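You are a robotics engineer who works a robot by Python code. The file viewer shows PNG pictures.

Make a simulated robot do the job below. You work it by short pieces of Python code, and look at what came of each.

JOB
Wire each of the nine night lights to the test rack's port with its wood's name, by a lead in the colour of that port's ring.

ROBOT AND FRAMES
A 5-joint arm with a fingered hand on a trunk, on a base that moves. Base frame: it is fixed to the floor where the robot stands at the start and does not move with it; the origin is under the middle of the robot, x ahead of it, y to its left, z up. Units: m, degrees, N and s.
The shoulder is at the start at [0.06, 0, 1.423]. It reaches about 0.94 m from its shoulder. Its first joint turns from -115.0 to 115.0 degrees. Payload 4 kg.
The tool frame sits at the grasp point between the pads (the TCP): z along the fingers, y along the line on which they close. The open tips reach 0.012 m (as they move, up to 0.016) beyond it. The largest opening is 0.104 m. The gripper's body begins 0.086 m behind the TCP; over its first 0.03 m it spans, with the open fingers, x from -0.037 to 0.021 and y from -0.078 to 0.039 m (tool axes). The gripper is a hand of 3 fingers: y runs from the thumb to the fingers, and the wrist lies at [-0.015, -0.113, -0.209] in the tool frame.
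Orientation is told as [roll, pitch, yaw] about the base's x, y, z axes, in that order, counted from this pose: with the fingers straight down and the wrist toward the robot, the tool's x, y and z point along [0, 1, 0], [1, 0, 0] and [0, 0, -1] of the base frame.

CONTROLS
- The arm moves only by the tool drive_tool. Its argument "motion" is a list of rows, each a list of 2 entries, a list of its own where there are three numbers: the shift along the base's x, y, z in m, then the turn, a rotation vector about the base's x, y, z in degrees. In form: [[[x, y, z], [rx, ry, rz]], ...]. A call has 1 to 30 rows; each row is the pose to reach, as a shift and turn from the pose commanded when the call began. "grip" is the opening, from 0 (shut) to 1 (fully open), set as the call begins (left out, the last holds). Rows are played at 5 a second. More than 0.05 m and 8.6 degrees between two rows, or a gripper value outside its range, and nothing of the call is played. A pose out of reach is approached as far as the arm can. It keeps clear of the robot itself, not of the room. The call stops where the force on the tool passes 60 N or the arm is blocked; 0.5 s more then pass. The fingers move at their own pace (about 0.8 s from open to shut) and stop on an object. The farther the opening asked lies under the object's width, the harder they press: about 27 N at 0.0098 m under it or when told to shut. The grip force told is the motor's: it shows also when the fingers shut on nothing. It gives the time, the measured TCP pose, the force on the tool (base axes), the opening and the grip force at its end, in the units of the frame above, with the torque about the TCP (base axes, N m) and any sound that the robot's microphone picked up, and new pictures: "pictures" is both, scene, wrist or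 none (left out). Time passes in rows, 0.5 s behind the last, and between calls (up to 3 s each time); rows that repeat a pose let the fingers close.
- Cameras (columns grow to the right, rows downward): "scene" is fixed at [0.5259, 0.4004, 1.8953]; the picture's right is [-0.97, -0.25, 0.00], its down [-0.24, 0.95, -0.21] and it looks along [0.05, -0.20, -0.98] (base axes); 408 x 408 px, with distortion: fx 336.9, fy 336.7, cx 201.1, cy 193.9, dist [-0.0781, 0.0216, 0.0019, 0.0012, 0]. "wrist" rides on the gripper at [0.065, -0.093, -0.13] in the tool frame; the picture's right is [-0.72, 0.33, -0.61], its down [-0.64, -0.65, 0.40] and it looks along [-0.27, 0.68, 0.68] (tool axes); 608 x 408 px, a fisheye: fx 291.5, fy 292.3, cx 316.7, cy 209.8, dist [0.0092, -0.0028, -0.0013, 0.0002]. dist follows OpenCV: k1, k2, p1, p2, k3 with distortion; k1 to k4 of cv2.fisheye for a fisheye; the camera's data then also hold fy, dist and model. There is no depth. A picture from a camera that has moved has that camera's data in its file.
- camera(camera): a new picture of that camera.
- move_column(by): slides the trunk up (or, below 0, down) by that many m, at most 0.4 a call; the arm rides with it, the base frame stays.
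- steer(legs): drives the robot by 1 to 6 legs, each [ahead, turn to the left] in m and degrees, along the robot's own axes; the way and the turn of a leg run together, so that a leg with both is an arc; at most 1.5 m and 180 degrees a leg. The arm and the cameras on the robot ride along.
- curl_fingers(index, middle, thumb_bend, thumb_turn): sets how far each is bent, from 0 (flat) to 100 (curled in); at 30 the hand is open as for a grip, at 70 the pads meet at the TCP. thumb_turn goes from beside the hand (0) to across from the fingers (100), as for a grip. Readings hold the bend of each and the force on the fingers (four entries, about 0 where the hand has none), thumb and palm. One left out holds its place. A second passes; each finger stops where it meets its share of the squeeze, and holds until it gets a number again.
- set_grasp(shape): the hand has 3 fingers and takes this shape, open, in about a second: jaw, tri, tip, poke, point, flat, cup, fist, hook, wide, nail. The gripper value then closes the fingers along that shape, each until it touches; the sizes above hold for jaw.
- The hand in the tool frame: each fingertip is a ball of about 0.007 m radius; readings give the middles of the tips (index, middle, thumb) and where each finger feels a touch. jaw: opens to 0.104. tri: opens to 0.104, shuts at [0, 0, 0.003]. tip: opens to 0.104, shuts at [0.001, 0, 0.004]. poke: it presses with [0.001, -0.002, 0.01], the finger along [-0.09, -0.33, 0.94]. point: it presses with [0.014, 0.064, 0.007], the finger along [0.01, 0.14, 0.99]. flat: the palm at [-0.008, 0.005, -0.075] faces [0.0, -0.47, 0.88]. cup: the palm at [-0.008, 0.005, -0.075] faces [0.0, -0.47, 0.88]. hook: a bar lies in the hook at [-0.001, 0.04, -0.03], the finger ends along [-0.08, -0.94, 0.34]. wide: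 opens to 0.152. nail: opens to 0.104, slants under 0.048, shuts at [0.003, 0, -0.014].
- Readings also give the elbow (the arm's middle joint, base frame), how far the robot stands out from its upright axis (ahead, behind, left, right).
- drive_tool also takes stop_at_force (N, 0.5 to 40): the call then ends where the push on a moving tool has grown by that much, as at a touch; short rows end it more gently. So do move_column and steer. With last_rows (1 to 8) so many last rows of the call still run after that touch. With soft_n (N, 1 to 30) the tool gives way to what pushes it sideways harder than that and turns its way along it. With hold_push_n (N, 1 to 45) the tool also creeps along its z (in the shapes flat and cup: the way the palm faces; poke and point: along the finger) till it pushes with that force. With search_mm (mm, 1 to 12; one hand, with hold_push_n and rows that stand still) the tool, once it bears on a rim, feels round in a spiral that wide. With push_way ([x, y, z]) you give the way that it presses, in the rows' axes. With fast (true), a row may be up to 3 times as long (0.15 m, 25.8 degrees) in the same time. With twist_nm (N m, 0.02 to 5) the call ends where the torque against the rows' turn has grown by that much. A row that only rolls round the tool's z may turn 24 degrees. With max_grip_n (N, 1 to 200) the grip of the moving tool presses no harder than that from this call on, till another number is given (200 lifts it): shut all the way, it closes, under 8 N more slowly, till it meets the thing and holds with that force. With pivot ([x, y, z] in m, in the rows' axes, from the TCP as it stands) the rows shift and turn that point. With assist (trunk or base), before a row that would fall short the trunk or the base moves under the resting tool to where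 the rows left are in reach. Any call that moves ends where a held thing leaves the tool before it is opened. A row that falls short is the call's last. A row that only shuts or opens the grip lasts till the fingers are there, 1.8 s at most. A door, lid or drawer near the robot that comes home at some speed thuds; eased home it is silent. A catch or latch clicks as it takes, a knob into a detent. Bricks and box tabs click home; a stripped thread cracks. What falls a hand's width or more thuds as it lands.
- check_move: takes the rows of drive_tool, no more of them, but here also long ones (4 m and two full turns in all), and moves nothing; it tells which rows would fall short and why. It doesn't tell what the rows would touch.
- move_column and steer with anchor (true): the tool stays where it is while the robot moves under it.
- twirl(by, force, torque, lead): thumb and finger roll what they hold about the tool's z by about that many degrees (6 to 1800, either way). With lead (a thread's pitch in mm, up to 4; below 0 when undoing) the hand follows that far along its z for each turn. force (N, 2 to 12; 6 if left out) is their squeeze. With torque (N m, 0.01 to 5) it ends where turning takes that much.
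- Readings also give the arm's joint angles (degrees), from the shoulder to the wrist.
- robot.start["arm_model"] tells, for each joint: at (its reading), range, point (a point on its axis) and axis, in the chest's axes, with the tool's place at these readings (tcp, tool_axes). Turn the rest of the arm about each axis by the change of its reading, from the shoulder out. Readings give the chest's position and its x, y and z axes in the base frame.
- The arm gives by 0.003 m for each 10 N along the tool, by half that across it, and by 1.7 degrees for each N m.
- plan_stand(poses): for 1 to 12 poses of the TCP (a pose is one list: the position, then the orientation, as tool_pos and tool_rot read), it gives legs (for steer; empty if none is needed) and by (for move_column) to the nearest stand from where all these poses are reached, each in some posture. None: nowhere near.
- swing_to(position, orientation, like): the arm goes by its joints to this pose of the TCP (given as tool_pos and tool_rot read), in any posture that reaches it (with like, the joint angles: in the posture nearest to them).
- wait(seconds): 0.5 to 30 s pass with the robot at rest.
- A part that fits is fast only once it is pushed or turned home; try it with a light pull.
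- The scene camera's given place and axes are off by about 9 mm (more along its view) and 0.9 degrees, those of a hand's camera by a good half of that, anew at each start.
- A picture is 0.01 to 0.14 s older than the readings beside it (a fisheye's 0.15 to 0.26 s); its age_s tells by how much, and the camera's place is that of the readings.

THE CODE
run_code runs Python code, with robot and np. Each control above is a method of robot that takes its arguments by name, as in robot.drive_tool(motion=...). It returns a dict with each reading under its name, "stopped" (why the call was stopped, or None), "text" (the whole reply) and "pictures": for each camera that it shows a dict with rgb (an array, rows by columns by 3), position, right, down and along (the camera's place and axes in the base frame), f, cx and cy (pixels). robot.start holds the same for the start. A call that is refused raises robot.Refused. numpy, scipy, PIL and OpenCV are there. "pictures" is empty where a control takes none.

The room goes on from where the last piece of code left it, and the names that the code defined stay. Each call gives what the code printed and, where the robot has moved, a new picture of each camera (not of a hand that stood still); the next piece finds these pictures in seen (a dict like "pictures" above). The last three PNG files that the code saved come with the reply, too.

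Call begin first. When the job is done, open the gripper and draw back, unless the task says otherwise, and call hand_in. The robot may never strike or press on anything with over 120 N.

Request:
begin()

```text
The code runs in /workdir/runs/start0.
t: 0.0
tool_pos: [0.2808, 0.1894, 0.753]
tool_rot: [9.8, -56.9, 29.3]
ft_force: [0.1, 0.2, -0.7]
ft_torque: [0.02, 0.01, -0.01]
width: 0.1036
grip_force: 0.2
shape: jaw
bend: [30.0, 30.0, 30.0, 97.0]
finger forces: [0.1, 0.0, 0.0, 0.1, 0.0, 0.0]
fingertips: [[0.0055, 0.0577, 0.0021], [-0.0115, 0.0587, 0.0041], [-0.0001, -0.0593, 0.0019]]
joint angles: [-37.0, 148.4, 0.0, 52.6, 0.0, -115.2, 5.3]
elbow: [0.1757, 0.0879, 1.1154]
trunk travel left (down, up): [-0.936, 0.054]
robot x, y, heading: [0.0013, -0.0013, 0.3]
stands out: [0.33, 0.286, 0.326, 0.326]
chest position: [0.0004, 0.0, 1.4232]
chest axes: [[1.0, 0.0, 0.0], [0.0, 1.0, -0.0001], [0.0, 0.0001, 1.0]]
at 0 s; pictures: scene, wrist
```

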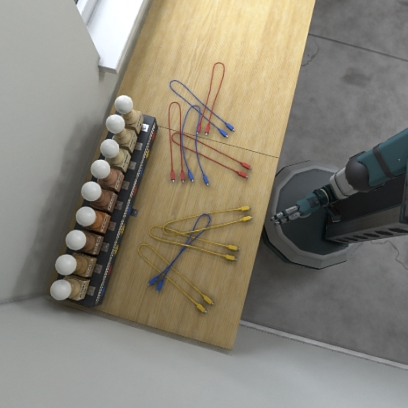

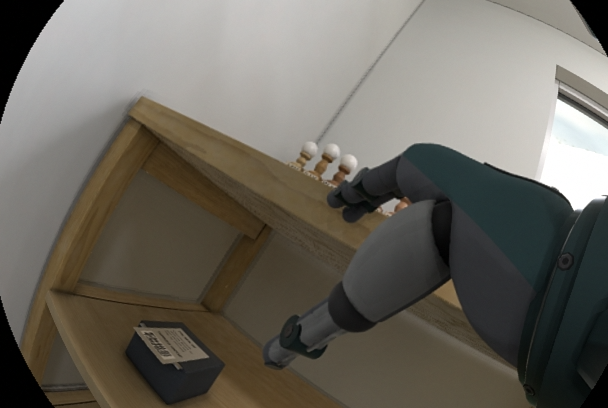

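```python
import json, cv2
from PIL import Image
s=robot.start
for k,v in s.items():
    if k not in('pictures','text'): print(k, v)
for c,p in s['pictures'].items():
    print(c,{k:(v if k!='rgb' else v.shape) for k,v in p.items()})
im=Image.fromarray(s['pictures']['scene']['rgb'])
im.crop((30,40,290,340)).resize((1040,1200),Image.LANCZOS).save('a.png')
```

```text
stopped None
t 0.0
tool_pos [0.2808, 0.1894, 0.753]
tool_rot [9.8, -56.9, 29.3]
ft_force [0.1, 0.2, -0.7]
ft_torque [0.02, 0.01, -0.01]
width 0.1036
grip_force 0.2
shape jaw
bend [30.0, 30.0, 30.0, 97.0]
finger forces [0.1, 0.0, 0.0, 0.1, 0.0, 0.0]
fingertips [[0.0055, 0.0577, 0.0021], [-0.0115, 0.0587, 0.0041], [-0.0001, -0.0593, 0.0019]]
joint angles [-37.0, 148.4, 0.0, 52.6, 0.0, -115.2, 5.3]
elbow [0.1757, 0.0879, 1.1154]
trunk travel left (down, up) [-0.936, 0.054]
robot x, y, heading [0.0013, -0.0013, 0.3]
stands out [0.33, 0.286, 0.326, 0.326]
chest position [0.0004, 0.0, 1.4232]
chest axes [[1.0, 0.0, 0.0], [0.0, 1.0, -0.0001], [0.0, 0.0001, 1.0]]
arm_model {'at': [-37.0, 148.44, 0.0, 52.6, 0.0, -115.17, 5.35], 'range': [[-112.0, 112.0], [-18.0, 155.0], [0.0, 0.0], [2.0, 147.0], [0.0, 0.0], [-115.0, 115.0], [-172.0, 172.0]], 'point': [[0.06, -0.0002, -0.0999], [0.06, -0.0002, 0.0001], [0.1026, 0.0319, -0.0867], [0.1764, 0.0876, -0.3087], [0.1717, 0.0841, -0.428], [0.1026, 0.032, -0.6531], [0.1583, 0.074, -0.648]], 'axis': [[0.0, 0.0001, -1.0], [-0.6018, 0.7986, 0.0001], [0.0, 0.0, 0.0], [-0.6018, 0.7986, 0.0001], [0.0, 0.0, 0.0], [-0.6018, 0.7986, 0.0001], [0.7966, 0.6002, 0.072]], 'slides': [False, False, False, False, False, False, False], 'tcp': [0.281, 0.1894, -0.6698], 'tool_axes': [[-0.6045, 0.7911, 0.093], [0.4785, 0.2673, 0.8364], [0.6368, 0.5502, -0.5402]]}
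scene {'position': array([0.5259, 0.4004, 1.8953]), 'right': array([-0.9692, -0.2461,  0.    ]), 'down': array([-0.2408,  0.9482, -0.2072]), 'along': array([ 0.051 , -0.2008, -0.9783]), 'f': 336.9, 'cx': 201.1, 'cy': 193.9, 'fy': 336.7, 'dist': array([-0.0781,  0.0216,  0.0019,  0.0012,  0.    ]), 'model': 'radial', 'age_s': 0.021, 'rgb': (408, 408, 3)}
wrist {'position': array([0.115 , 0.1444, 0.7512]), 'right': array([ 0.2008, -0.8192,  0.5372]), 'down': array([ 0.3309, -0.4594, -0.8243]), 'along': array([0.922 , 0.3432, 0.1788]), 'f': 291.5, 'cx': 316.7, 'cy': 209.8, 'fy': 292.3, 'dist': array([ 0.0092, -0.0028, -0.0013,  0.0002]), 'model': 'fisheye', 'age_s': 0.259, 'rgb': (408, 608, 3)}
at 0 s; pictures: a.png
```

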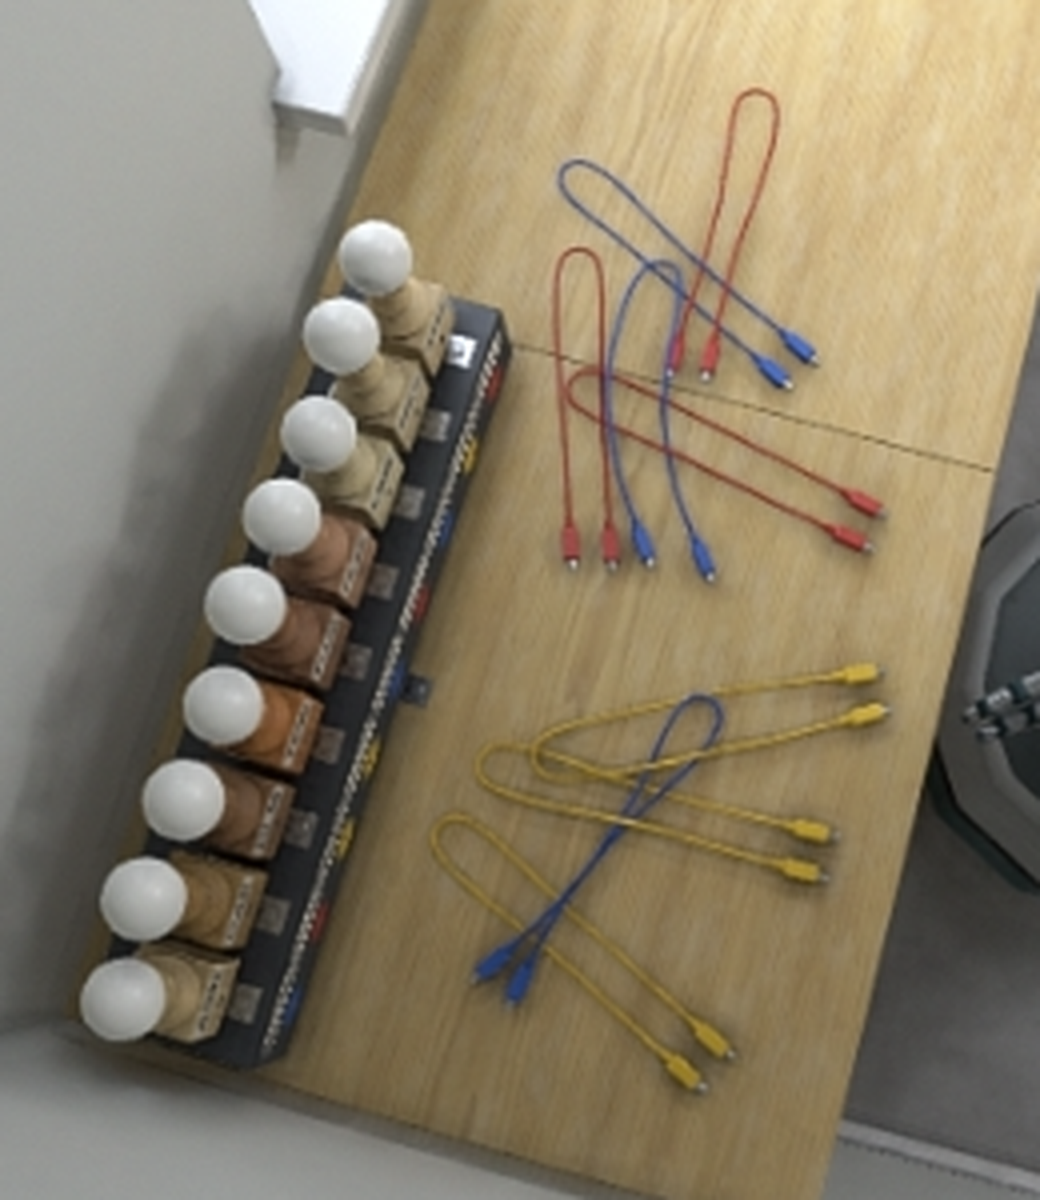

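```python
from scipy.spatial.transform import Rotation as Rot
from scipy.optimize import least_squares
np.set_printoptions(precision=4,suppress=True,linewidth=160)
def camR(p): 
    M=np.array([p['right'],p['down'],p['along']]).T
    u,_,vt=np.linalg.svd(M); return u@vt
def Kof(p): return np.array([[p['f'],0,p['cx']],[0,p['fy'],p['cy']],[0,0,1.]])
def ray(p,uv):
    uv=np.array(uv,float).reshape(-1,1,2)
    if p['model']=='fisheye':
        x=(uv[:,0,0]-p['cx'])/p['f']; y=(uv[:,0,1]-p['cy'])/p['fy']; td=np.hypot(x,y); th=td.copy(); k=p['dist']
        for i in range(10): th=td/(1+k[0]*th**2+k[1]*th**4+k[2]*th**6+k[3]*th**8)
        d=np.stack([np.sin(th)*x/np.maximum(td,1e-9),np.sin(th)*y/np.maximum(td,1e-9),np.cos(th)],1)
    else:
        n=cv2.undistortPoints(uv,Kof(p),np.array(p['dist']))[:,0]; d=np.c_[n,np.ones(len(n))]; d/=np.linalg.norm(d,axis=1)[:,None]
    d=d@camR(p).T
    return d[0] if len(d)==1 else d
def proj(p,X):
    X=np.array(X,float); sh=X.shape; X=X.reshape(-1,3); c=(X-p['position'])@camR(p)
    if p['model']=='fisheye':
        r=np.hypot(c[:,0],c[:,1]); th=np.arctan2(r,c[:,2]); k=p['dist']; td=th*(1+k[0]*th**2+k[1]*th**4+k[2]*th**6+k[3]*th**8)
        uv=np.stack([p['cx']+p['f']*td*c[:,0]/np.maximum(r,1e-9),p['cy']+p['fy']*td*c[:,1]/np.maximum(r,1e-9)],1)
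    else:
        x=c[:,0]/c[:,2]; y=c[:,1]/c[:,2]; r2=x*x+y*y; k1,k2,p1,p2,k3=p['dist']; f=1+k1*r2+k2*r2**2+k3*r2**3
        uv=np.stack([p['cx']+p['f']*(x*f+2*p1*x*y+p2*(r2+2*x*x)),p['cy']+p['fy']*(y*f+p1*(r2+2*y*y)+2*p2*x*y)],1)
    return uv.reshape(sh[:-1]+(2,))
def onz(p,uv,z):
    d=ray(p,uv); return p['position']+d*((z-p['position'][2])/d[...,2])[...,None]
def tri(obs):
    A=np.zeros((3,3)); b=np.zeros(3)
    for p,uv in obs:
        d=ray(p,uv); M=np.eye(3)-np.outer(d,d); A+=M; b+=M@p['position']
    X=np.linalg.solve(A,b); return X,[np.round(proj(p,X)-uv,1) for p,uv in obs]
S0=s['pictures']['scene']; W0=s['pictures']['wrist']
print(tri([(S0,(232,350)),(W0,(141,96))]))
print(tri([(S0,(61,290)),(W0,(310,149))]))
print(tri([(S0,(66,265)),(W0,(331,152))]))
print(tri([(S0,(76,240)),(W0,(348,163))]))
for z in (0.85,0.9):
  for uv in [(232,350),(279,157),(314,0),(157,126),(101,305),(50,295),(247,219),(210,302),(218,62)]: print(z,uv,onz(S0,uv,z))
```

```text
(array([0.3729, 0.6225, 0.8234]), [array([0.4, 0.4]), array([0.5, 0.7])])
(array([0.848 , 0.5446, 1.0459]), [array([-0.2, -1. ]), array([-0.7, -0.5])])
(array([0.8473, 0.4812, 1.0651]), [array([-0.1, -1.1]), array([-0.8, -0.5])])
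(array([0.8456, 0.417 , 1.0556]), [array([-0. , -1.1]), array([-0.8, -0.4])])
0.85 (232, 350) [0.378  0.6162 0.85  ]
0.85 (279, 157) [0.3644 0.0038 0.85  ]
0.85 (314, 0) [ 0.3536 -0.6417  0.85  ]
0.85 (157, 126) [ 0.7799 -0.0024  0.85  ]
0.85 (101, 305) [0.7882 0.5905 0.85  ]
0.85 (50, 295) [0.9493 0.6037 0.85  ]
0.85 (247, 219) [0.4216 0.2283 0.85  ]
0.85 (210, 302) [0.4735 0.4994 0.85  ]
0.85 (218, 62) [ 0.6397 -0.288   0.85  ]
0.9 (232, 350) [0.3851 0.6059 0.9   ]
0.9 (279, 157) [0.3721 0.0227 0.9   ]
0.9 (314, 0) [ 0.3619 -0.5919  0.9   ]
0.9 (157, 126) [0.7678 0.0169 0.9   ]
0.9 (101, 305) [0.7757 0.5814 0.9   ]
0.9 (50, 295) [0.929 0.594 0.9  ]
0.9 (247, 219) [0.4266 0.2365 0.9   ]
0.9 (210, 302) [0.476  0.4946 0.9   ]
0.9 (218, 62) [ 0.6343 -0.2551  0.9   ]
at 0 s; pictures: none, as the robot has not moved
```

```python
AM=s['arm_model']
R0=np.array([[0,1,0],[1,0,0],[0,0,-1.]]).T
def rpy2R(rpy): return Rot.from_euler('xyz',rpy,degrees=True).as_matrix()@R0
def R2rpy(R): return Rot.from_matrix(R@R0.T).as_euler('xyz',degrees=True)
print(rpy2R(s['tool_rot']).T, np.array(AM['tool_axes']))
JI=[0,1,3,5,6]
def orth(M):
    u,_,vt=np.linalg.svd(M); return u@vt
def fk(q,pts=False):
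    R=np.eye(3); t=np.zeros(3); P=[]
    for qi,j in zip(q,JI):
        a=np.array(AM['axis'][j]); a=a/np.linalg.norm(a); p=np.array(AM['point'][j])
        P.append(R@p+t)
        Rj=Rot.from_rotvec(a*np.radians(qi-AM['at'][j])).as_matrix()
        t=R@(p-Rj@p)+t; R=R@Rj
    if pts: return R@np.array(AM['tcp'])+t, R@orth(np.array(AM['tool_axes']).T), P
    return R@np.array(AM['tcp'])+t, R@orth(np.array(AM['tool_axes']).T)
p,R,P=fk([0,0,0,0,0],True); print(p,R,np.array(P))
p,R,P=fk([0,90,0,0,0],True); print(p,R,np.array(P))
p,R,P=fk([0,90,90,0,0],True); print(p,R,np.array(P))
p,R,P=fk([0,90,0,45,0],True); print(p,R,np.array(P))
Rt=rpy2R(s['tool_rot']); print('cam in tool',Rt.T@(W0['position']-s['tool_pos']),Rt.T@camR(W0))
```

```text
[[-0.6066  0.7896  0.093 ]
 [ 0.4762  0.2673  0.8377]
 [ 0.6366  0.5524 -0.5381]] [[-0.6045  0.7911  0.093 ]
 [ 0.4785  0.2673  0.8364]
 [ 0.6368  0.5502 -0.5402]]
[0.0953 0.0148 0.9295] [[ 0.0001 -0.7986  0.6019]
 [ 1.     -0.     -0.0001]
 [ 0.0001  0.6019  0.7986]] [[ 0.06   -0.0002 -0.0999]
 [ 0.06   -0.0002  0.0001]
 [ 0.0974 -0.0002  0.3395]
 [ 0.06   -0.0003  0.6941]
 [ 0.06   -0.0003  0.7641]]
[ 0.9894  0.0149 -0.0352] [[-0.      0.6019  0.7986]
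 [ 1.     -0.      0.    ]
 [ 0.0001  0.7986 -0.6019]] [[ 0.06   -0.0002 -0.0999]
 [ 0.06   -0.0002  0.0001]
 [ 0.3994 -0.0002 -0.0373]
 [ 0.7541 -0.0002  0.0001]
 [ 0.824  -0.0002  0.0001]]
[ 0.4015  0.015  -0.6273] [[-0.0001  0.7986 -0.6019]
 [ 1.      0.0001  0.    ]
 [ 0.0001 -0.6019 -0.7986]] [[ 0.06   -0.0002 -0.0999]
 [ 0.06   -0.0002  0.0001]
 [ 0.3994 -0.0002 -0.0373]
 [ 0.4368 -0.0001 -0.3919]
 [ 0.4369 -0.0001 -0.4619]]
[ 0.8955  0.0149 -0.1913] [[-0.0001  0.9903  0.139 ]
 [ 1.      0.      0.0001]
 [ 0.0001  0.139  -0.9903]] [[ 0.06   -0.0002 -0.0999]
 [ 0.06   -0.0002  0.0001]
 [ 0.3994 -0.0002 -0.0373]
 [ 0.7541 -0.0002  0.0001]
 [ 0.8036 -0.0002 -0.0493]]
cam in tool [ 0.0649 -0.0925 -0.1294] [[-0.7187 -0.6401 -0.2717]
 [ 0.3267 -0.6557  0.6807]
 [-0.6138  0.4004  0.6804]]
at 0 s; pictures: none, as the robot has not moved
```

```python
ST={'r':s}
def upd(r):
    if 'tool_pos' in r: ST['r']=r
    return r
def cur():
    r=ST['r']; return np.array(r['tool_pos'],float), rpy2R(r['tool_rot'])
def chest():
    r=ST['r']; return np.array(r['chest position'],float), orth(np.array(r['chest axes'],float).T)
def curq(): return np.array(ST['r']['joint angles'])[JI]
def FK(q,ch=None,pts=False):
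    c,C=ch or chest(); p,R,P=fk(q,True)
    if pts: return c+C@p, C@R, [c+C@x for x in P]
    return c+C@p, C@R
LO=np.array([-112,-18,2,-115,-172.]); HI=np.array([112,155,147,115,172.])
def ik_pr(pos,phi,roll,q0=None,ch=None):
    # position, pitch of roll axis (from up), roll
    q0=curq() if q0 is None else np.array(q0,float)
    def f(x):
        q=[x[0],x[1],x[2],phi-x[1]-x[2],roll]; return FK(q,ch)[0]-pos
    r=least_squares(f,np.clip(q0[:3],LO[:3]+1,HI[:3]-1),bounds=(LO[:3],HI[:3]),x_scale=50,xtol=1e-10,ftol=1e-10,gtol=1e-12)
    x=r.x; q=np.array([x[0],x[1],x[2],phi-x[1]-x[2],roll])
    return q, np.linalg.norm(r.fun)
def rows_from(poses,p0=None,R0_=None):
    if p0 is None: p0,R0_=cur()
    return [[(p-p0).tolist(), np.degrees(Rot.from_matrix(R@R0_.T).as_rotvec()).tolist()] for p,R in poses]
def brief(r):
    print('t',r.get('t'),'stop',r.get('stopped'),'pos',r['tool_pos'],'rot',r['tool_rot'],'F',r['ft_force'],'T',r['ft_torque'],'w',r['width'],'gf',r['grip_force'],'q',np.array(r['joint angles'])[JI])
q=curq(); path=[]
p0,_=cur()
for i in range(1,13):
    a=i/12
    pos=p0+np.array([-0.0,0.0,0.25])*a
    q,e=ik_pr(pos,85.8+(143-85.8)*min(1,a*1.15),5.3*(1-a),q); path.append(FK(q)); print(q,e,np.array(FK(q,pts=True)[2][2:4]).ravel())
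print(robot.check_move(motion=rows_from(path))['text'])
```

```text
[ -37.1394  139.2106   69.5446 -117.4736    4.8583] 2.2887833992611187e-16 [0.2146 0.1166 1.1419 0.1047 0.0334 0.813 ]
[ -37.1912  131.5267   82.7577 -117.521     4.4167] 1.3877787807814457e-16 [0.2431 0.1385 1.1703 0.1085 0.0364 0.8562]
[ -37.2433  124.5501   93.8421 -116.1472    3.975 ] 2.435541875787129e-16 [0.266  0.1562 1.2    0.1141 0.0406 0.8988]
[ -37.2956  117.8552  103.4853 -113.6138    3.5333] 1.1443916996305594e-16 [0.2852 0.1711 1.2316 0.1212 0.0461 0.9407]
[ -37.3481  111.1951  112.     -109.9868    3.0917] 3.510833468576701e-16 [0.3012 0.1836 1.2657 0.1299 0.0529 0.9816]
[ -37.4007  104.3991  119.5317 -105.2408    2.65  ] 4.509747244882934e-16 [0.3142 0.1939 1.3027 0.1401 0.0608 1.0213]
[-37.4536  97.3428 126.1317 -99.3028   2.2083] 3.925231146709438e-16 [0.3238 0.2016 1.3428 0.1517 0.0698 1.0598]
[-37.5067  89.9496 131.7893 -92.0856   1.7667] 2.7194799110210365e-16 [0.3297 0.2065 1.3862 0.1645 0.0797 1.0967]
[-37.5599  82.2101 136.4526 -83.5277   1.325 ] 2.8441001681421824e-16 [0.331  0.2079 1.4322 0.1785 0.0907 1.132 ]
[-37.6133  74.2128 140.0481 -73.6443   0.8833] 2.0014830212433605e-16 [0.3272 0.2054 1.4797 0.1935 0.1024 1.1655]
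[-37.667   68.3715 142.9748 -68.3463   0.4417] 5.213860315247284e-14 [0.3211 0.2011 1.5136 0.2003 0.1078 1.1913]
[-37.7207  64.0615 145.9009 -66.9624   0.    ] 1.1341982397508869e-14 [0.3148 0.1966 1.5381 0.2003 0.108  1.2122]
would fall short: row 1, 2, 3, 4, 5, 6, 7, 8, 9, 10, 11, 12 (row 1: joint 4 at its end (1 is at the shoulder); short by 0.021 m and 5.0 degrees; another posture of the arm reaches the last pose; with assist the robot looks for a place from which the rows are in reach)
fingertips at the last pose, as now bent (base frame): [[0.323, 0.23, 1.0], [0.334, 0.217, 0.999], [0.234, 0.153, 1.001]]
at 0 s; pictures: scene, wrist
```

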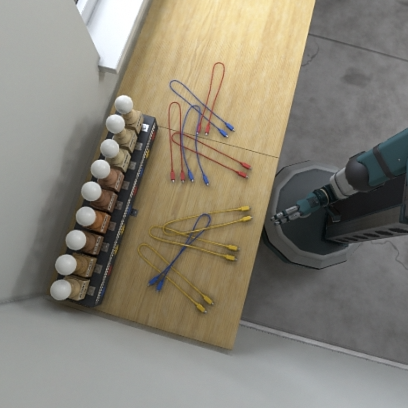

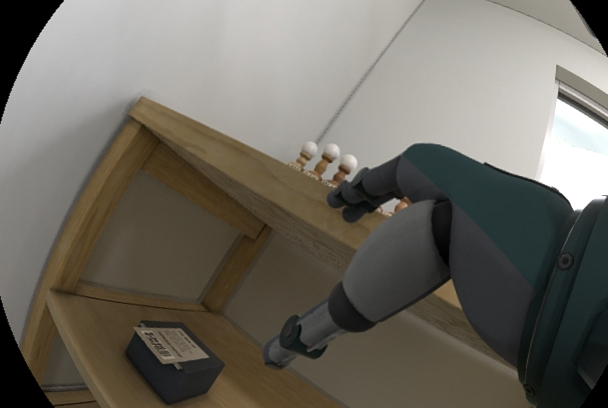

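```python
q=curq(); path=[]
p0,_=cur()
wp=[(0.281,0.189,0.760,92),(0.281,0.189,0.775,99),(0.281,0.189,0.795,106),(0.281,0.189,0.82,113),(0.281,0.189,0.85,120),(0.281,0.189,0.88,126),(0.281,0.189,0.91,131),(0.285,0.189,0.94,135),(0.30,0.195,0.97,138),(0.33,0.2,0.995,140),(0.36,0.21,1.015,142),(0.39,0.22,1.03,143),(0.42,0.23,1.04,143),(0.45,0.24,1.05,143)]
for i,w in enumerate(wp):
    q,e=ik_pr(np.array(w[:3]),w[3],5.3*(1-(i+1)/len(wp)),q); path.append(FK(q)); print(q,e)
rows=rows_from(path)
r=robot.check_move(motion=rows); print(r['text']); print(r.keys())
if 'short' not in r['text']:
    r=upd(robot.drive_tool(motion=rows)); print(r['text'])
```

```text
[ -37.0451  141.2484   65.6848 -114.9332    4.9214] 3.510833468576701e-16
[ -37.0895  133.0455   79.5654 -113.6109    4.5429] 2.3551386880256624e-16
[ -37.1341  124.9208   92.1016 -111.0224    4.1643] 2.482534153247273e-16
[ -37.1789  116.4791  103.7219 -107.201     3.7857] 2.0955000055363631e-16
[ -37.2238  107.3919  114.5664 -101.9582    3.4071] 2.7336071744532853e-16
[-37.2689  98.7715 123.2882 -96.0596   3.0286] 8.93798490114984e-16
[-37.3141  90.4825 130.4181 -89.9006   2.65  ] 2.537776533509386e-15
[-36.8853  82.1383 136.0899 -83.2282   2.2714] 5.125396027766235e-16
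[-36.1478  72.8441 139.5451 -74.3892   1.8929] 2.0014830212433605e-16
[-33.8557  64.3505 139.8589 -64.2094   1.5143] 3.521787733787174e-16
[-32.5749  57.5548 137.8578 -53.4126   1.1357] 1.3877787807814457e-16
[-31.4913  53.4327 134.5842 -45.0169   0.7571] 2.8441001681421824e-16
[-30.5635  51.5749 130.5849 -39.1598   0.3786] 8.635508522760763e-16
[-29.7607  50.3769 126.1686 -33.5454   0.    ] 3.775166431889533e-16
every row is in reach
fingertips at the last pose, as now bent (base frame): [[0.498, 0.274, 1.047], [0.507, 0.26, 1.046], [0.399, 0.211, 1.048]]
dict_keys(['stopped', 'text', 'every row is in reach', 'fingertips at the last pose, as now bent (base frame)', 'pictures'])
t: 3.4
tool_pos: [0.4496, 0.2407, 1.0521]
tool_rot: [0.0, 0.2, 29.8]
ft_force: [-0.9, 0.2, 0.0]
ft_torque: [-0.02, 0.01, -0.02]
width: 0.1039
grip_force: 0.0
shape: jaw
bend: [30.0, 30.0, 30.0, 97.0]
finger forces: [0.0, 0.0, 0.0, 0.0, 0.0, 0.0]
fingertips: [[0.0055, 0.0577, 0.0021], [-0.0115, 0.0587, 0.0041], [-0.0001, -0.0593, 0.0019]]
joint angles: [-29.8, 50.0, 0.0, 126.3, 0.0, -33.2, 0.1]
elbow: [0.3059, 0.1406, 1.6098]
joints allow a turn about the tool's z of: [0.0, 0.0]
trunk travel left (down, up): [-0.936, 0.054]
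robot x, y, heading: [0.0013, -0.0013, 0.3]
stands out: [0.525, 0.286, 0.326, 0.326]
chest position: [0.0002, 0.0, 1.4232]
chest axes: [[1.0, 0.0, 0.0002], [0.0, 1.0, -0.0001], [-0.0002, 0.0001, 1.0]]
at 3 s; pictures: scene, wrist
```

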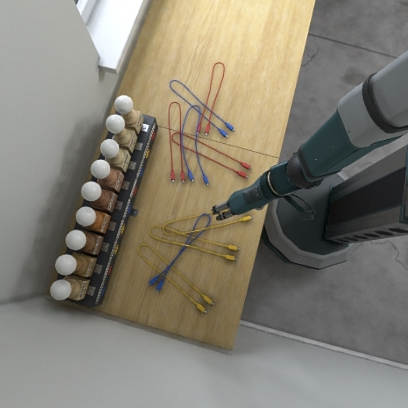

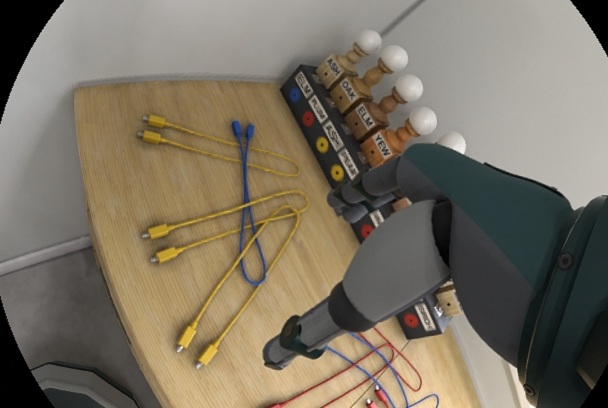

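```python
PICS=[]
def snap(cam='wrist'):
    r=robot.camera(camera=cam); upd(r); p=dict(r['pictures'][cam]); p['tool']=cur(); p['q']=curq(); p['cam']=cam; PICS.append(p); return p
def up(p,box=None,k=2,name='a.png',rot=0):
    im=Image.fromarray(p['rgb'] if isinstance(p,dict) else p)
    if box: im=im.crop(box)
    im=im.resize((int(im.width*k),int(im.height*k)),Image.LANCZOS)
    if rot: im=im.rotate(rot,expand=True)
    im.save(name)
def plan(wps,step=0.035,astep=6.5):
    # wps: list of (pos,phi,roll)
    q=curq(); p=FK(q)[0]; phi=q[1]+q[2]+q[3]; roll=q[4]; poses=[]; qs=[]
    p=cur()[0]
    for (P,PH,RO) in wps:
        P=np.array(P,float); qe,e=ik_pr(P,PH,RO,q); Re=FK(qe)[1]; Rs=FK(q)[1]
        ang=abs(PH-phi)*0+max(np.degrees(Rot.from_matrix(Re@Rs.T).magnitude()),abs(RO-roll),abs(PH-phi))
        n=int(max(1,np.ceil(np.linalg.norm(P-p)/step),np.ceil(ang/astep)))
        for i in range(1,n+1):
            a=i/n; q,e=ik_pr(p+(P-p)*a,phi+(PH-phi)*a,roll+(RO-roll)*a,q)
            if e>1e-4 or abs(q[3])>115: raise Exception(f'unreachable {p+(P-p)*a} e={e} q={q}')
            poses.append(FK(q)); qs.append(q)
        p,phi,roll=P,PH,RO
    return poses,qs
def play(poses,**kw):
    r=None
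    for i in range(0,len(poses),28):
        r=upd(robot.drive_tool(motion=rows_from(poses[i:i+28]),**kw))
        if r['stopped']: break
    return r
def go(*wps,step=0.035,astep=6.5,quiet=False,**kw):
    poses,qs=plan(wps,step,astep); r=play(poses,**kw)
    if not quiet or r['stopped']: brief(r)
    return r
p=snap(); print(p.keys()); up(p,(250,10,490,250),4,'a.png')
go(((0.58,0.30,1.0),143,0))
p=snap(); up(p,None,2,'b.png')
```

```text
dict_keys(['position', 'right', 'down', 'along', 'f', 'cx', 'cy', 'fy', 'dist', 'model', 'age_s', 'rgb', 'tool', 'q', 'cam'])
t 5.0 stop None pos [0.5798, 0.2988, 0.9971] rot [-0.2, 0.0, 28.6] F [0.5, -0.3, 0.2] T [-0.01, 0.01, -0.03] w 0.1039 gf 0.1 q [-28.5  66.2  93.  -16.2  -0.3]
at 5 s; pictures: scene, wrist, a.png, b.png
```

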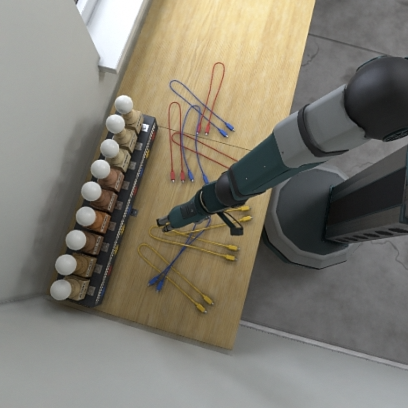

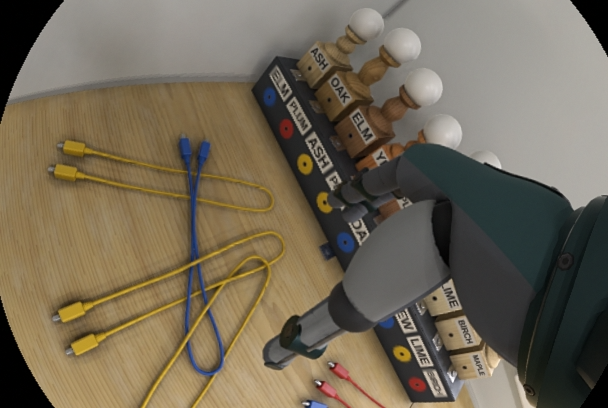

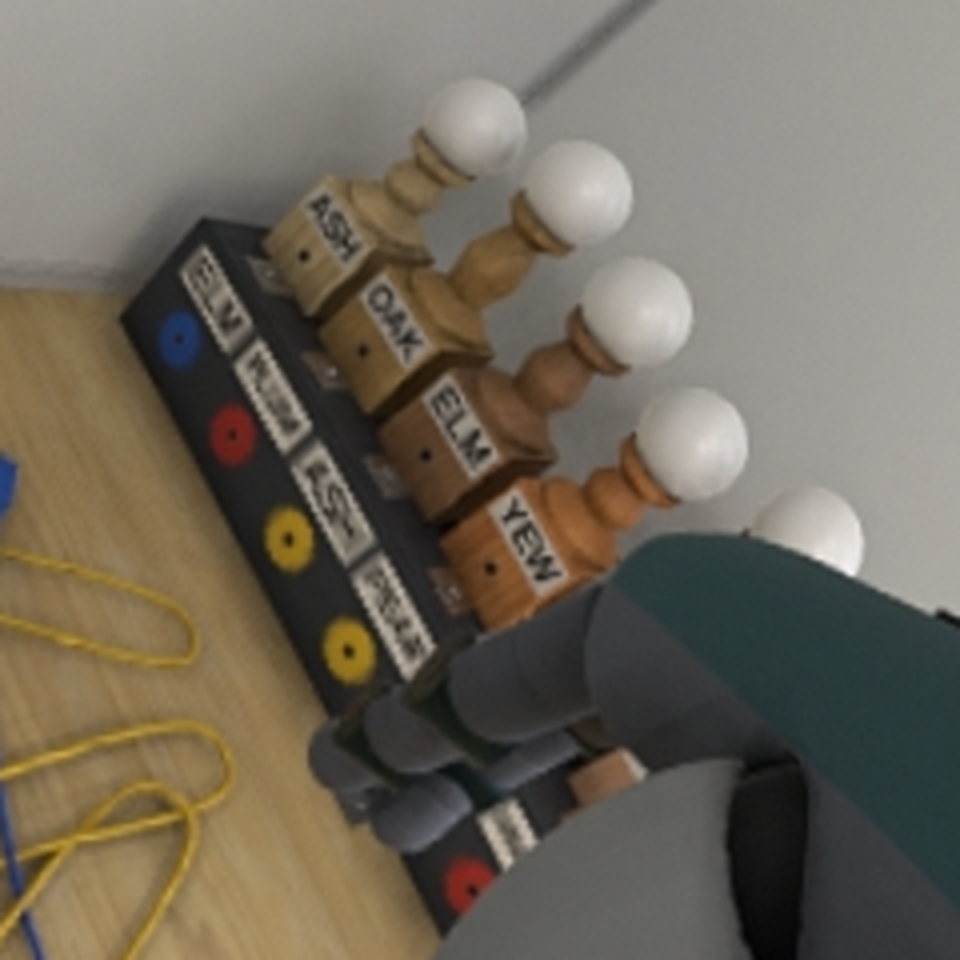

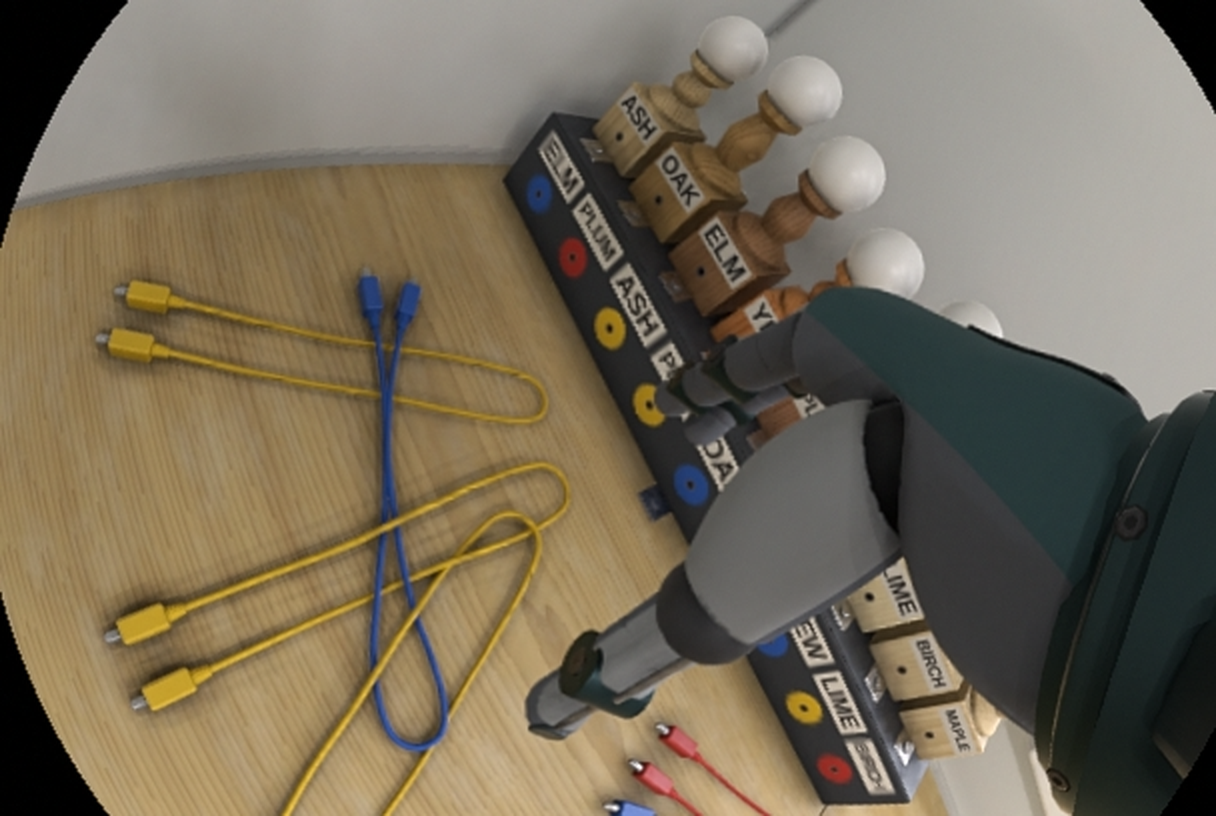

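```python
V=[PICS[0],PICS[1]]
go(((0.60,0.10,0.98),143,0)); V.append(snap()); up(V[-1],None,2,'a.png')
go(((0.60,-0.12,0.98),143,0)); V.append(snap()); up(V[-1],None,2,'b.png')
```

```text
t 6.7 stop None pos [0.6005, 0.1019, 0.9811] rot [0.4, -0.1, 8.7] F [0.1, -1.0, 0.7] T [0.0, 0.01, 0.01] w 0.1039 gf 0.1 q [ -9.2  65.7 102.2 -25.2   0.6]
t 8.4 stop None pos [0.5984, -0.1203, 0.98] rot [0.0, 0.2, -13.8] F [0.4, -0.3, 0.7] T [0.01, 0.02, -0.01] w 0.1039 gf 0.0 q [ 14.1  65.8 101.7 -24.4  -0.1]
at 8 s; pictures: scene, wrist, a.png, b.png
```

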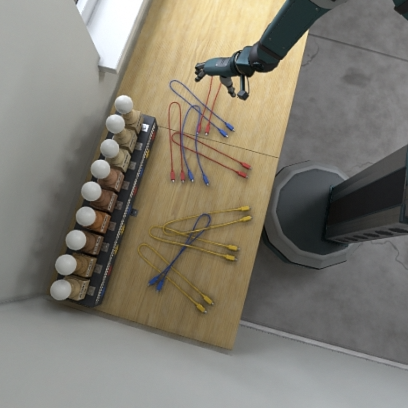

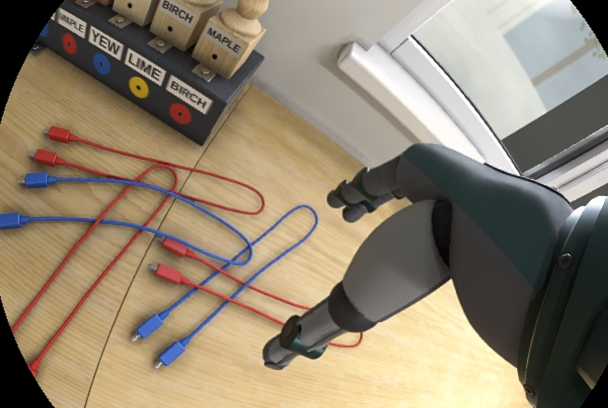

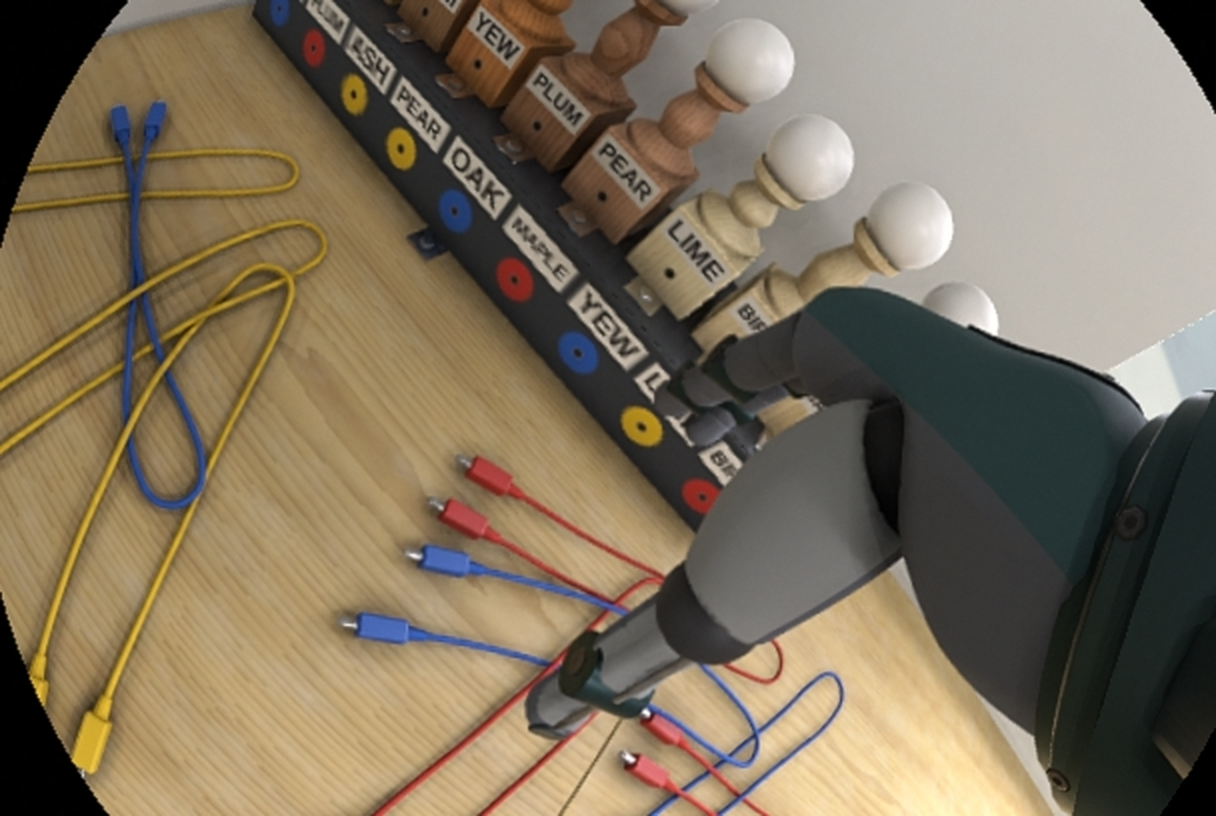

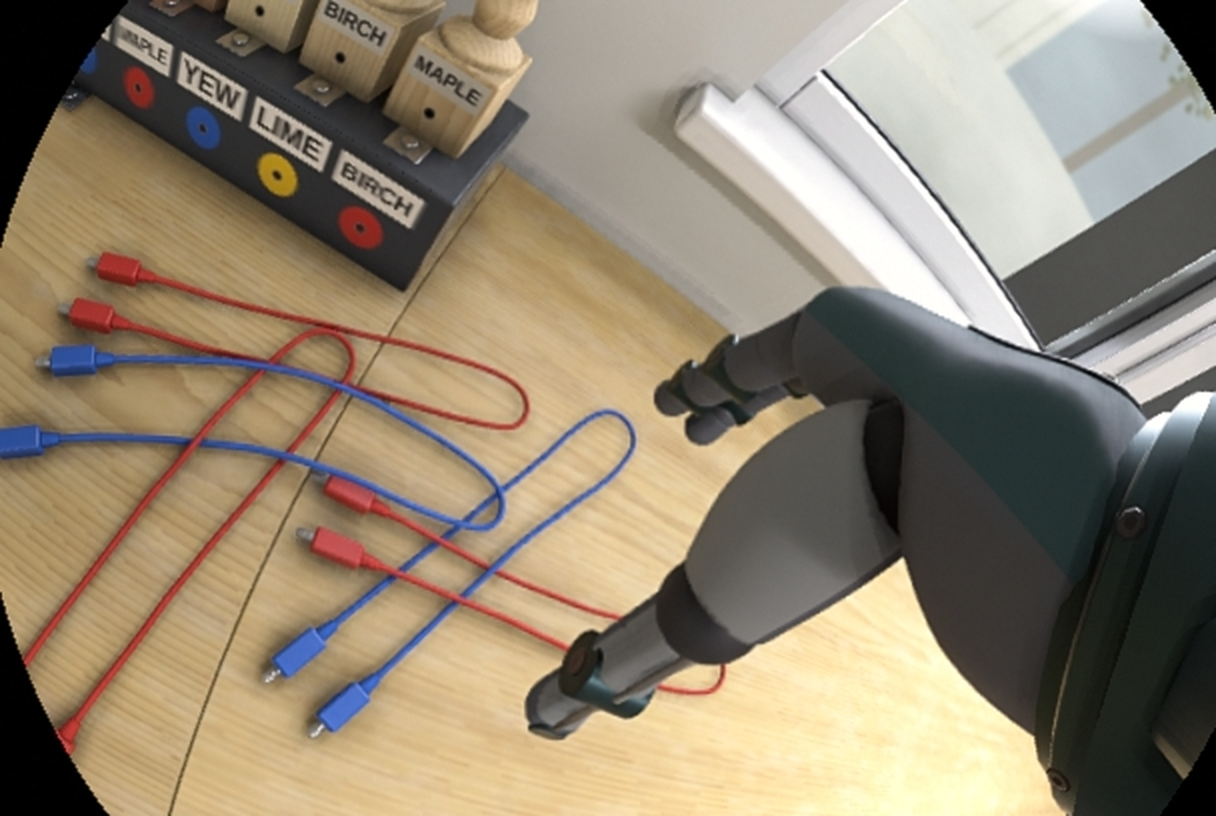

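```python
h=lambda u,v:((u-0.5)/2,(v-0.5)/2)
print('P0',tri([(V[1],h(538,194)),(V[2],h(280,10)),(V[0],(250+179/4,10+338/4))]))
print('P2',tri([(V[1],h(610,329)),(V[2],h(353,95)),(V[0],(250+289/4,10+540/4))]))
print('P5',tri([(V[3],h(138,88)),(V[2],h(514,280))]))
print('P7',tri([(V[3],h(277,175)),(V[2],h(641,426)),(V[1],h(804,708))]))
print('P8',tri([(V[3],h(360,228)),(V[2],h(702,497)),(V[1],h(835,768))]))
print('L6',tri([(V[3],h(260,11)),(V[2],h(670,272)),(V[1],h(870,597))]))
print('L8',tri([(V[3],h(430,113)),(V[1],h(930,735))]))
print('L0',tri([(V[0],(250+304/4,10+257/4)),(V[1],h(620,136))]))
print('corner',tri([(V[3],h(404,290)),(V[1],h(826,803))]))
print('top corner',tri([(V[3],h(449,207)),(V[1],h(910,800))]))
print('plug tip red',tri([(V[3],h(88,263)),(V[2],h(459,461)),(V[1],h(657,728))]))
print('plug rear red',tri([(V[3],h(141,274)),(V[2],h(512,487)),(V[1],h(696,750))]))
print('bulb8',tri([(S0,(124,104)),(V[2],h(958,318))]))
print('bulb6',tri([(S0,(110,148)),(V[2],h(810,156))]))
```

```text
P0 (array([0.8254, 0.5713, 0.8236]), [array([1.3, 0.2]), array([ 0.7, -1.7]), array([-1.9,  1. ])])
P2 (array([0.8128, 0.4261, 0.8304]), [array([ 0.4, -0.3]), array([ 1. , -2.1]), array([-1.4,  1.5])])
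P5 (array([0.7946, 0.2156, 0.8349]), [array([ 0.4, -0.8]), array([-0.6,  0.6])])
P7 (array([0.7916, 0.0821, 0.836 ]), [array([ 1.2, -1.5]), array([-0.3, -0.9]), array([-1.3,  1.4])])
P8 (array([0.7894, 0.0145, 0.8363]), [array([ 1.4, -1.6]), array([-0.3, -1.5]), array([-1.6,  1.9])])
L6 (array([0.8285, 0.1486, 0.9124]), [array([ 1.6, -2.1]), array([-0.7, -0.5]), array([-1.5,  1.5])])
L8 (array([0.8232, 0.0144, 0.9136]), [array([ 1.2, -2.1]), array([-1.5,  0.9])])
L0 (array([0.7916, 0.5261, 0.9433]), [array([ 0. , -0.2]), array([-0.1,  0.2])])
corner (array([ 0.7912, -0.0298,  0.8064]), [array([ 1.1, -2.3]), array([-1.6,  1.1])])
top corner (array([ 0.7885, -0.0272,  0.8918]), [array([ 1.8, -3.3]), array([-2.2,  1.4])])
plug tip red (array([0.6831, 0.1512, 0.8075]), [array([ 0.7, -0.7]), array([-0.5, -0.8]), array([-0.5,  1. ])])
plug rear red (array([0.6977, 0.1171, 0.8091]), [array([ 1.4, -2.5]), array([-0.2, -1.1]), array([-2. ,  2.1])])
bulb8 (array([0.8394, 0.0239, 1.0427]), [array([ 1.2, -2. ]), array([-3.8, -3.8])])
bulb6 (array([0.8454, 0.1527, 1.0272]), [array([ 0.4, -2.2]), array([-4.3, -2.9])])
at 8 s; pictures: none, as the robot has not moved
```

```python
views=[((0.62,-0.02,0.96),125,-30),((0.62,0.05,0.95),110,0),((0.62,0.15,0.96),130,35),((0.62,0.22,0.97),150,60),((0.63,0.30,0.95),120,20),((0.63,0.30,0.96),135,-35),((0.64,0.42,0.96),130,0),((0.62,0.42,0.98),140,45),((0.6,0.2,1.0),160,-20)]
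for v in views:
    poses,qs=plan([v]); 
    cz=min((p+R@np.array([0.065,-0.093,-0.13]))[2] for p,R in poses)
    r=go(v,quiet=True); robot.wait(seconds=0.5); V.append(snap()); print(cz,V[-1]['position'],V[-1]['q'],r['stopped'])
def sheet(ims,n=3,name='a.png',k=1):
    ims=[(i['rgb'] if isinstance(i,dict) else i) for i in ims]
    H=max(i.shape[0] for i in ims); W=max(i.shape[1] for i in ims); m=(len(ims)+n-1)//n
    o=np.zeros((H*m,W*n,3),np.uint8)
    for j,i in enumerate(ims): o[(j//n)*H:(j//n)*H+i.shape[0],(j%n)*W:(j%n)*W+i.shape[1]]=i
    up(o,None,k,name)
sheet(V[4:])
```

```text
1.0278913610512386 [0.4765 0.041  1.0278] [  1.6  74.5 102.8 -52.6 -30.3] None
1.008411213160425 [0.4653 0.1037 1.0078] [ -3.4  84.2 100.3 -74.5   0.1] None
1.024763044078157 [0.5158 0.1824 1.0937] [-11.9  74.8  99.  -43.8  35. ] None
1.1047645656447438 [0.5841 0.239  1.1368] [-17.8  71.1  89.4 -10.7  60.1] None
1.0524122799072995 [0.4922 0.2985 1.0534] [-25.4  82.3  85.3 -47.5  19.7] None
1.0481748820792176 [0.4825 0.285  1.0491] [-28.6  76.   82.3 -23.3 -34.7] None
1.0508104597274501 [0.5054 0.4069 1.0658] [-34.9  84.2  63.9 -17.5  -0.1] None
1.0748513278782847 [0.5429 0.4181 1.1366] [-33.7  78.6  69.5  -8.1  44.9] None
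1.1370355243061943 [0.5095 0.233  1.1453] [-20.2  65.9  85.2   8.6 -20.1] None
at 30 s; pictures: scene, wrist, a.png
```

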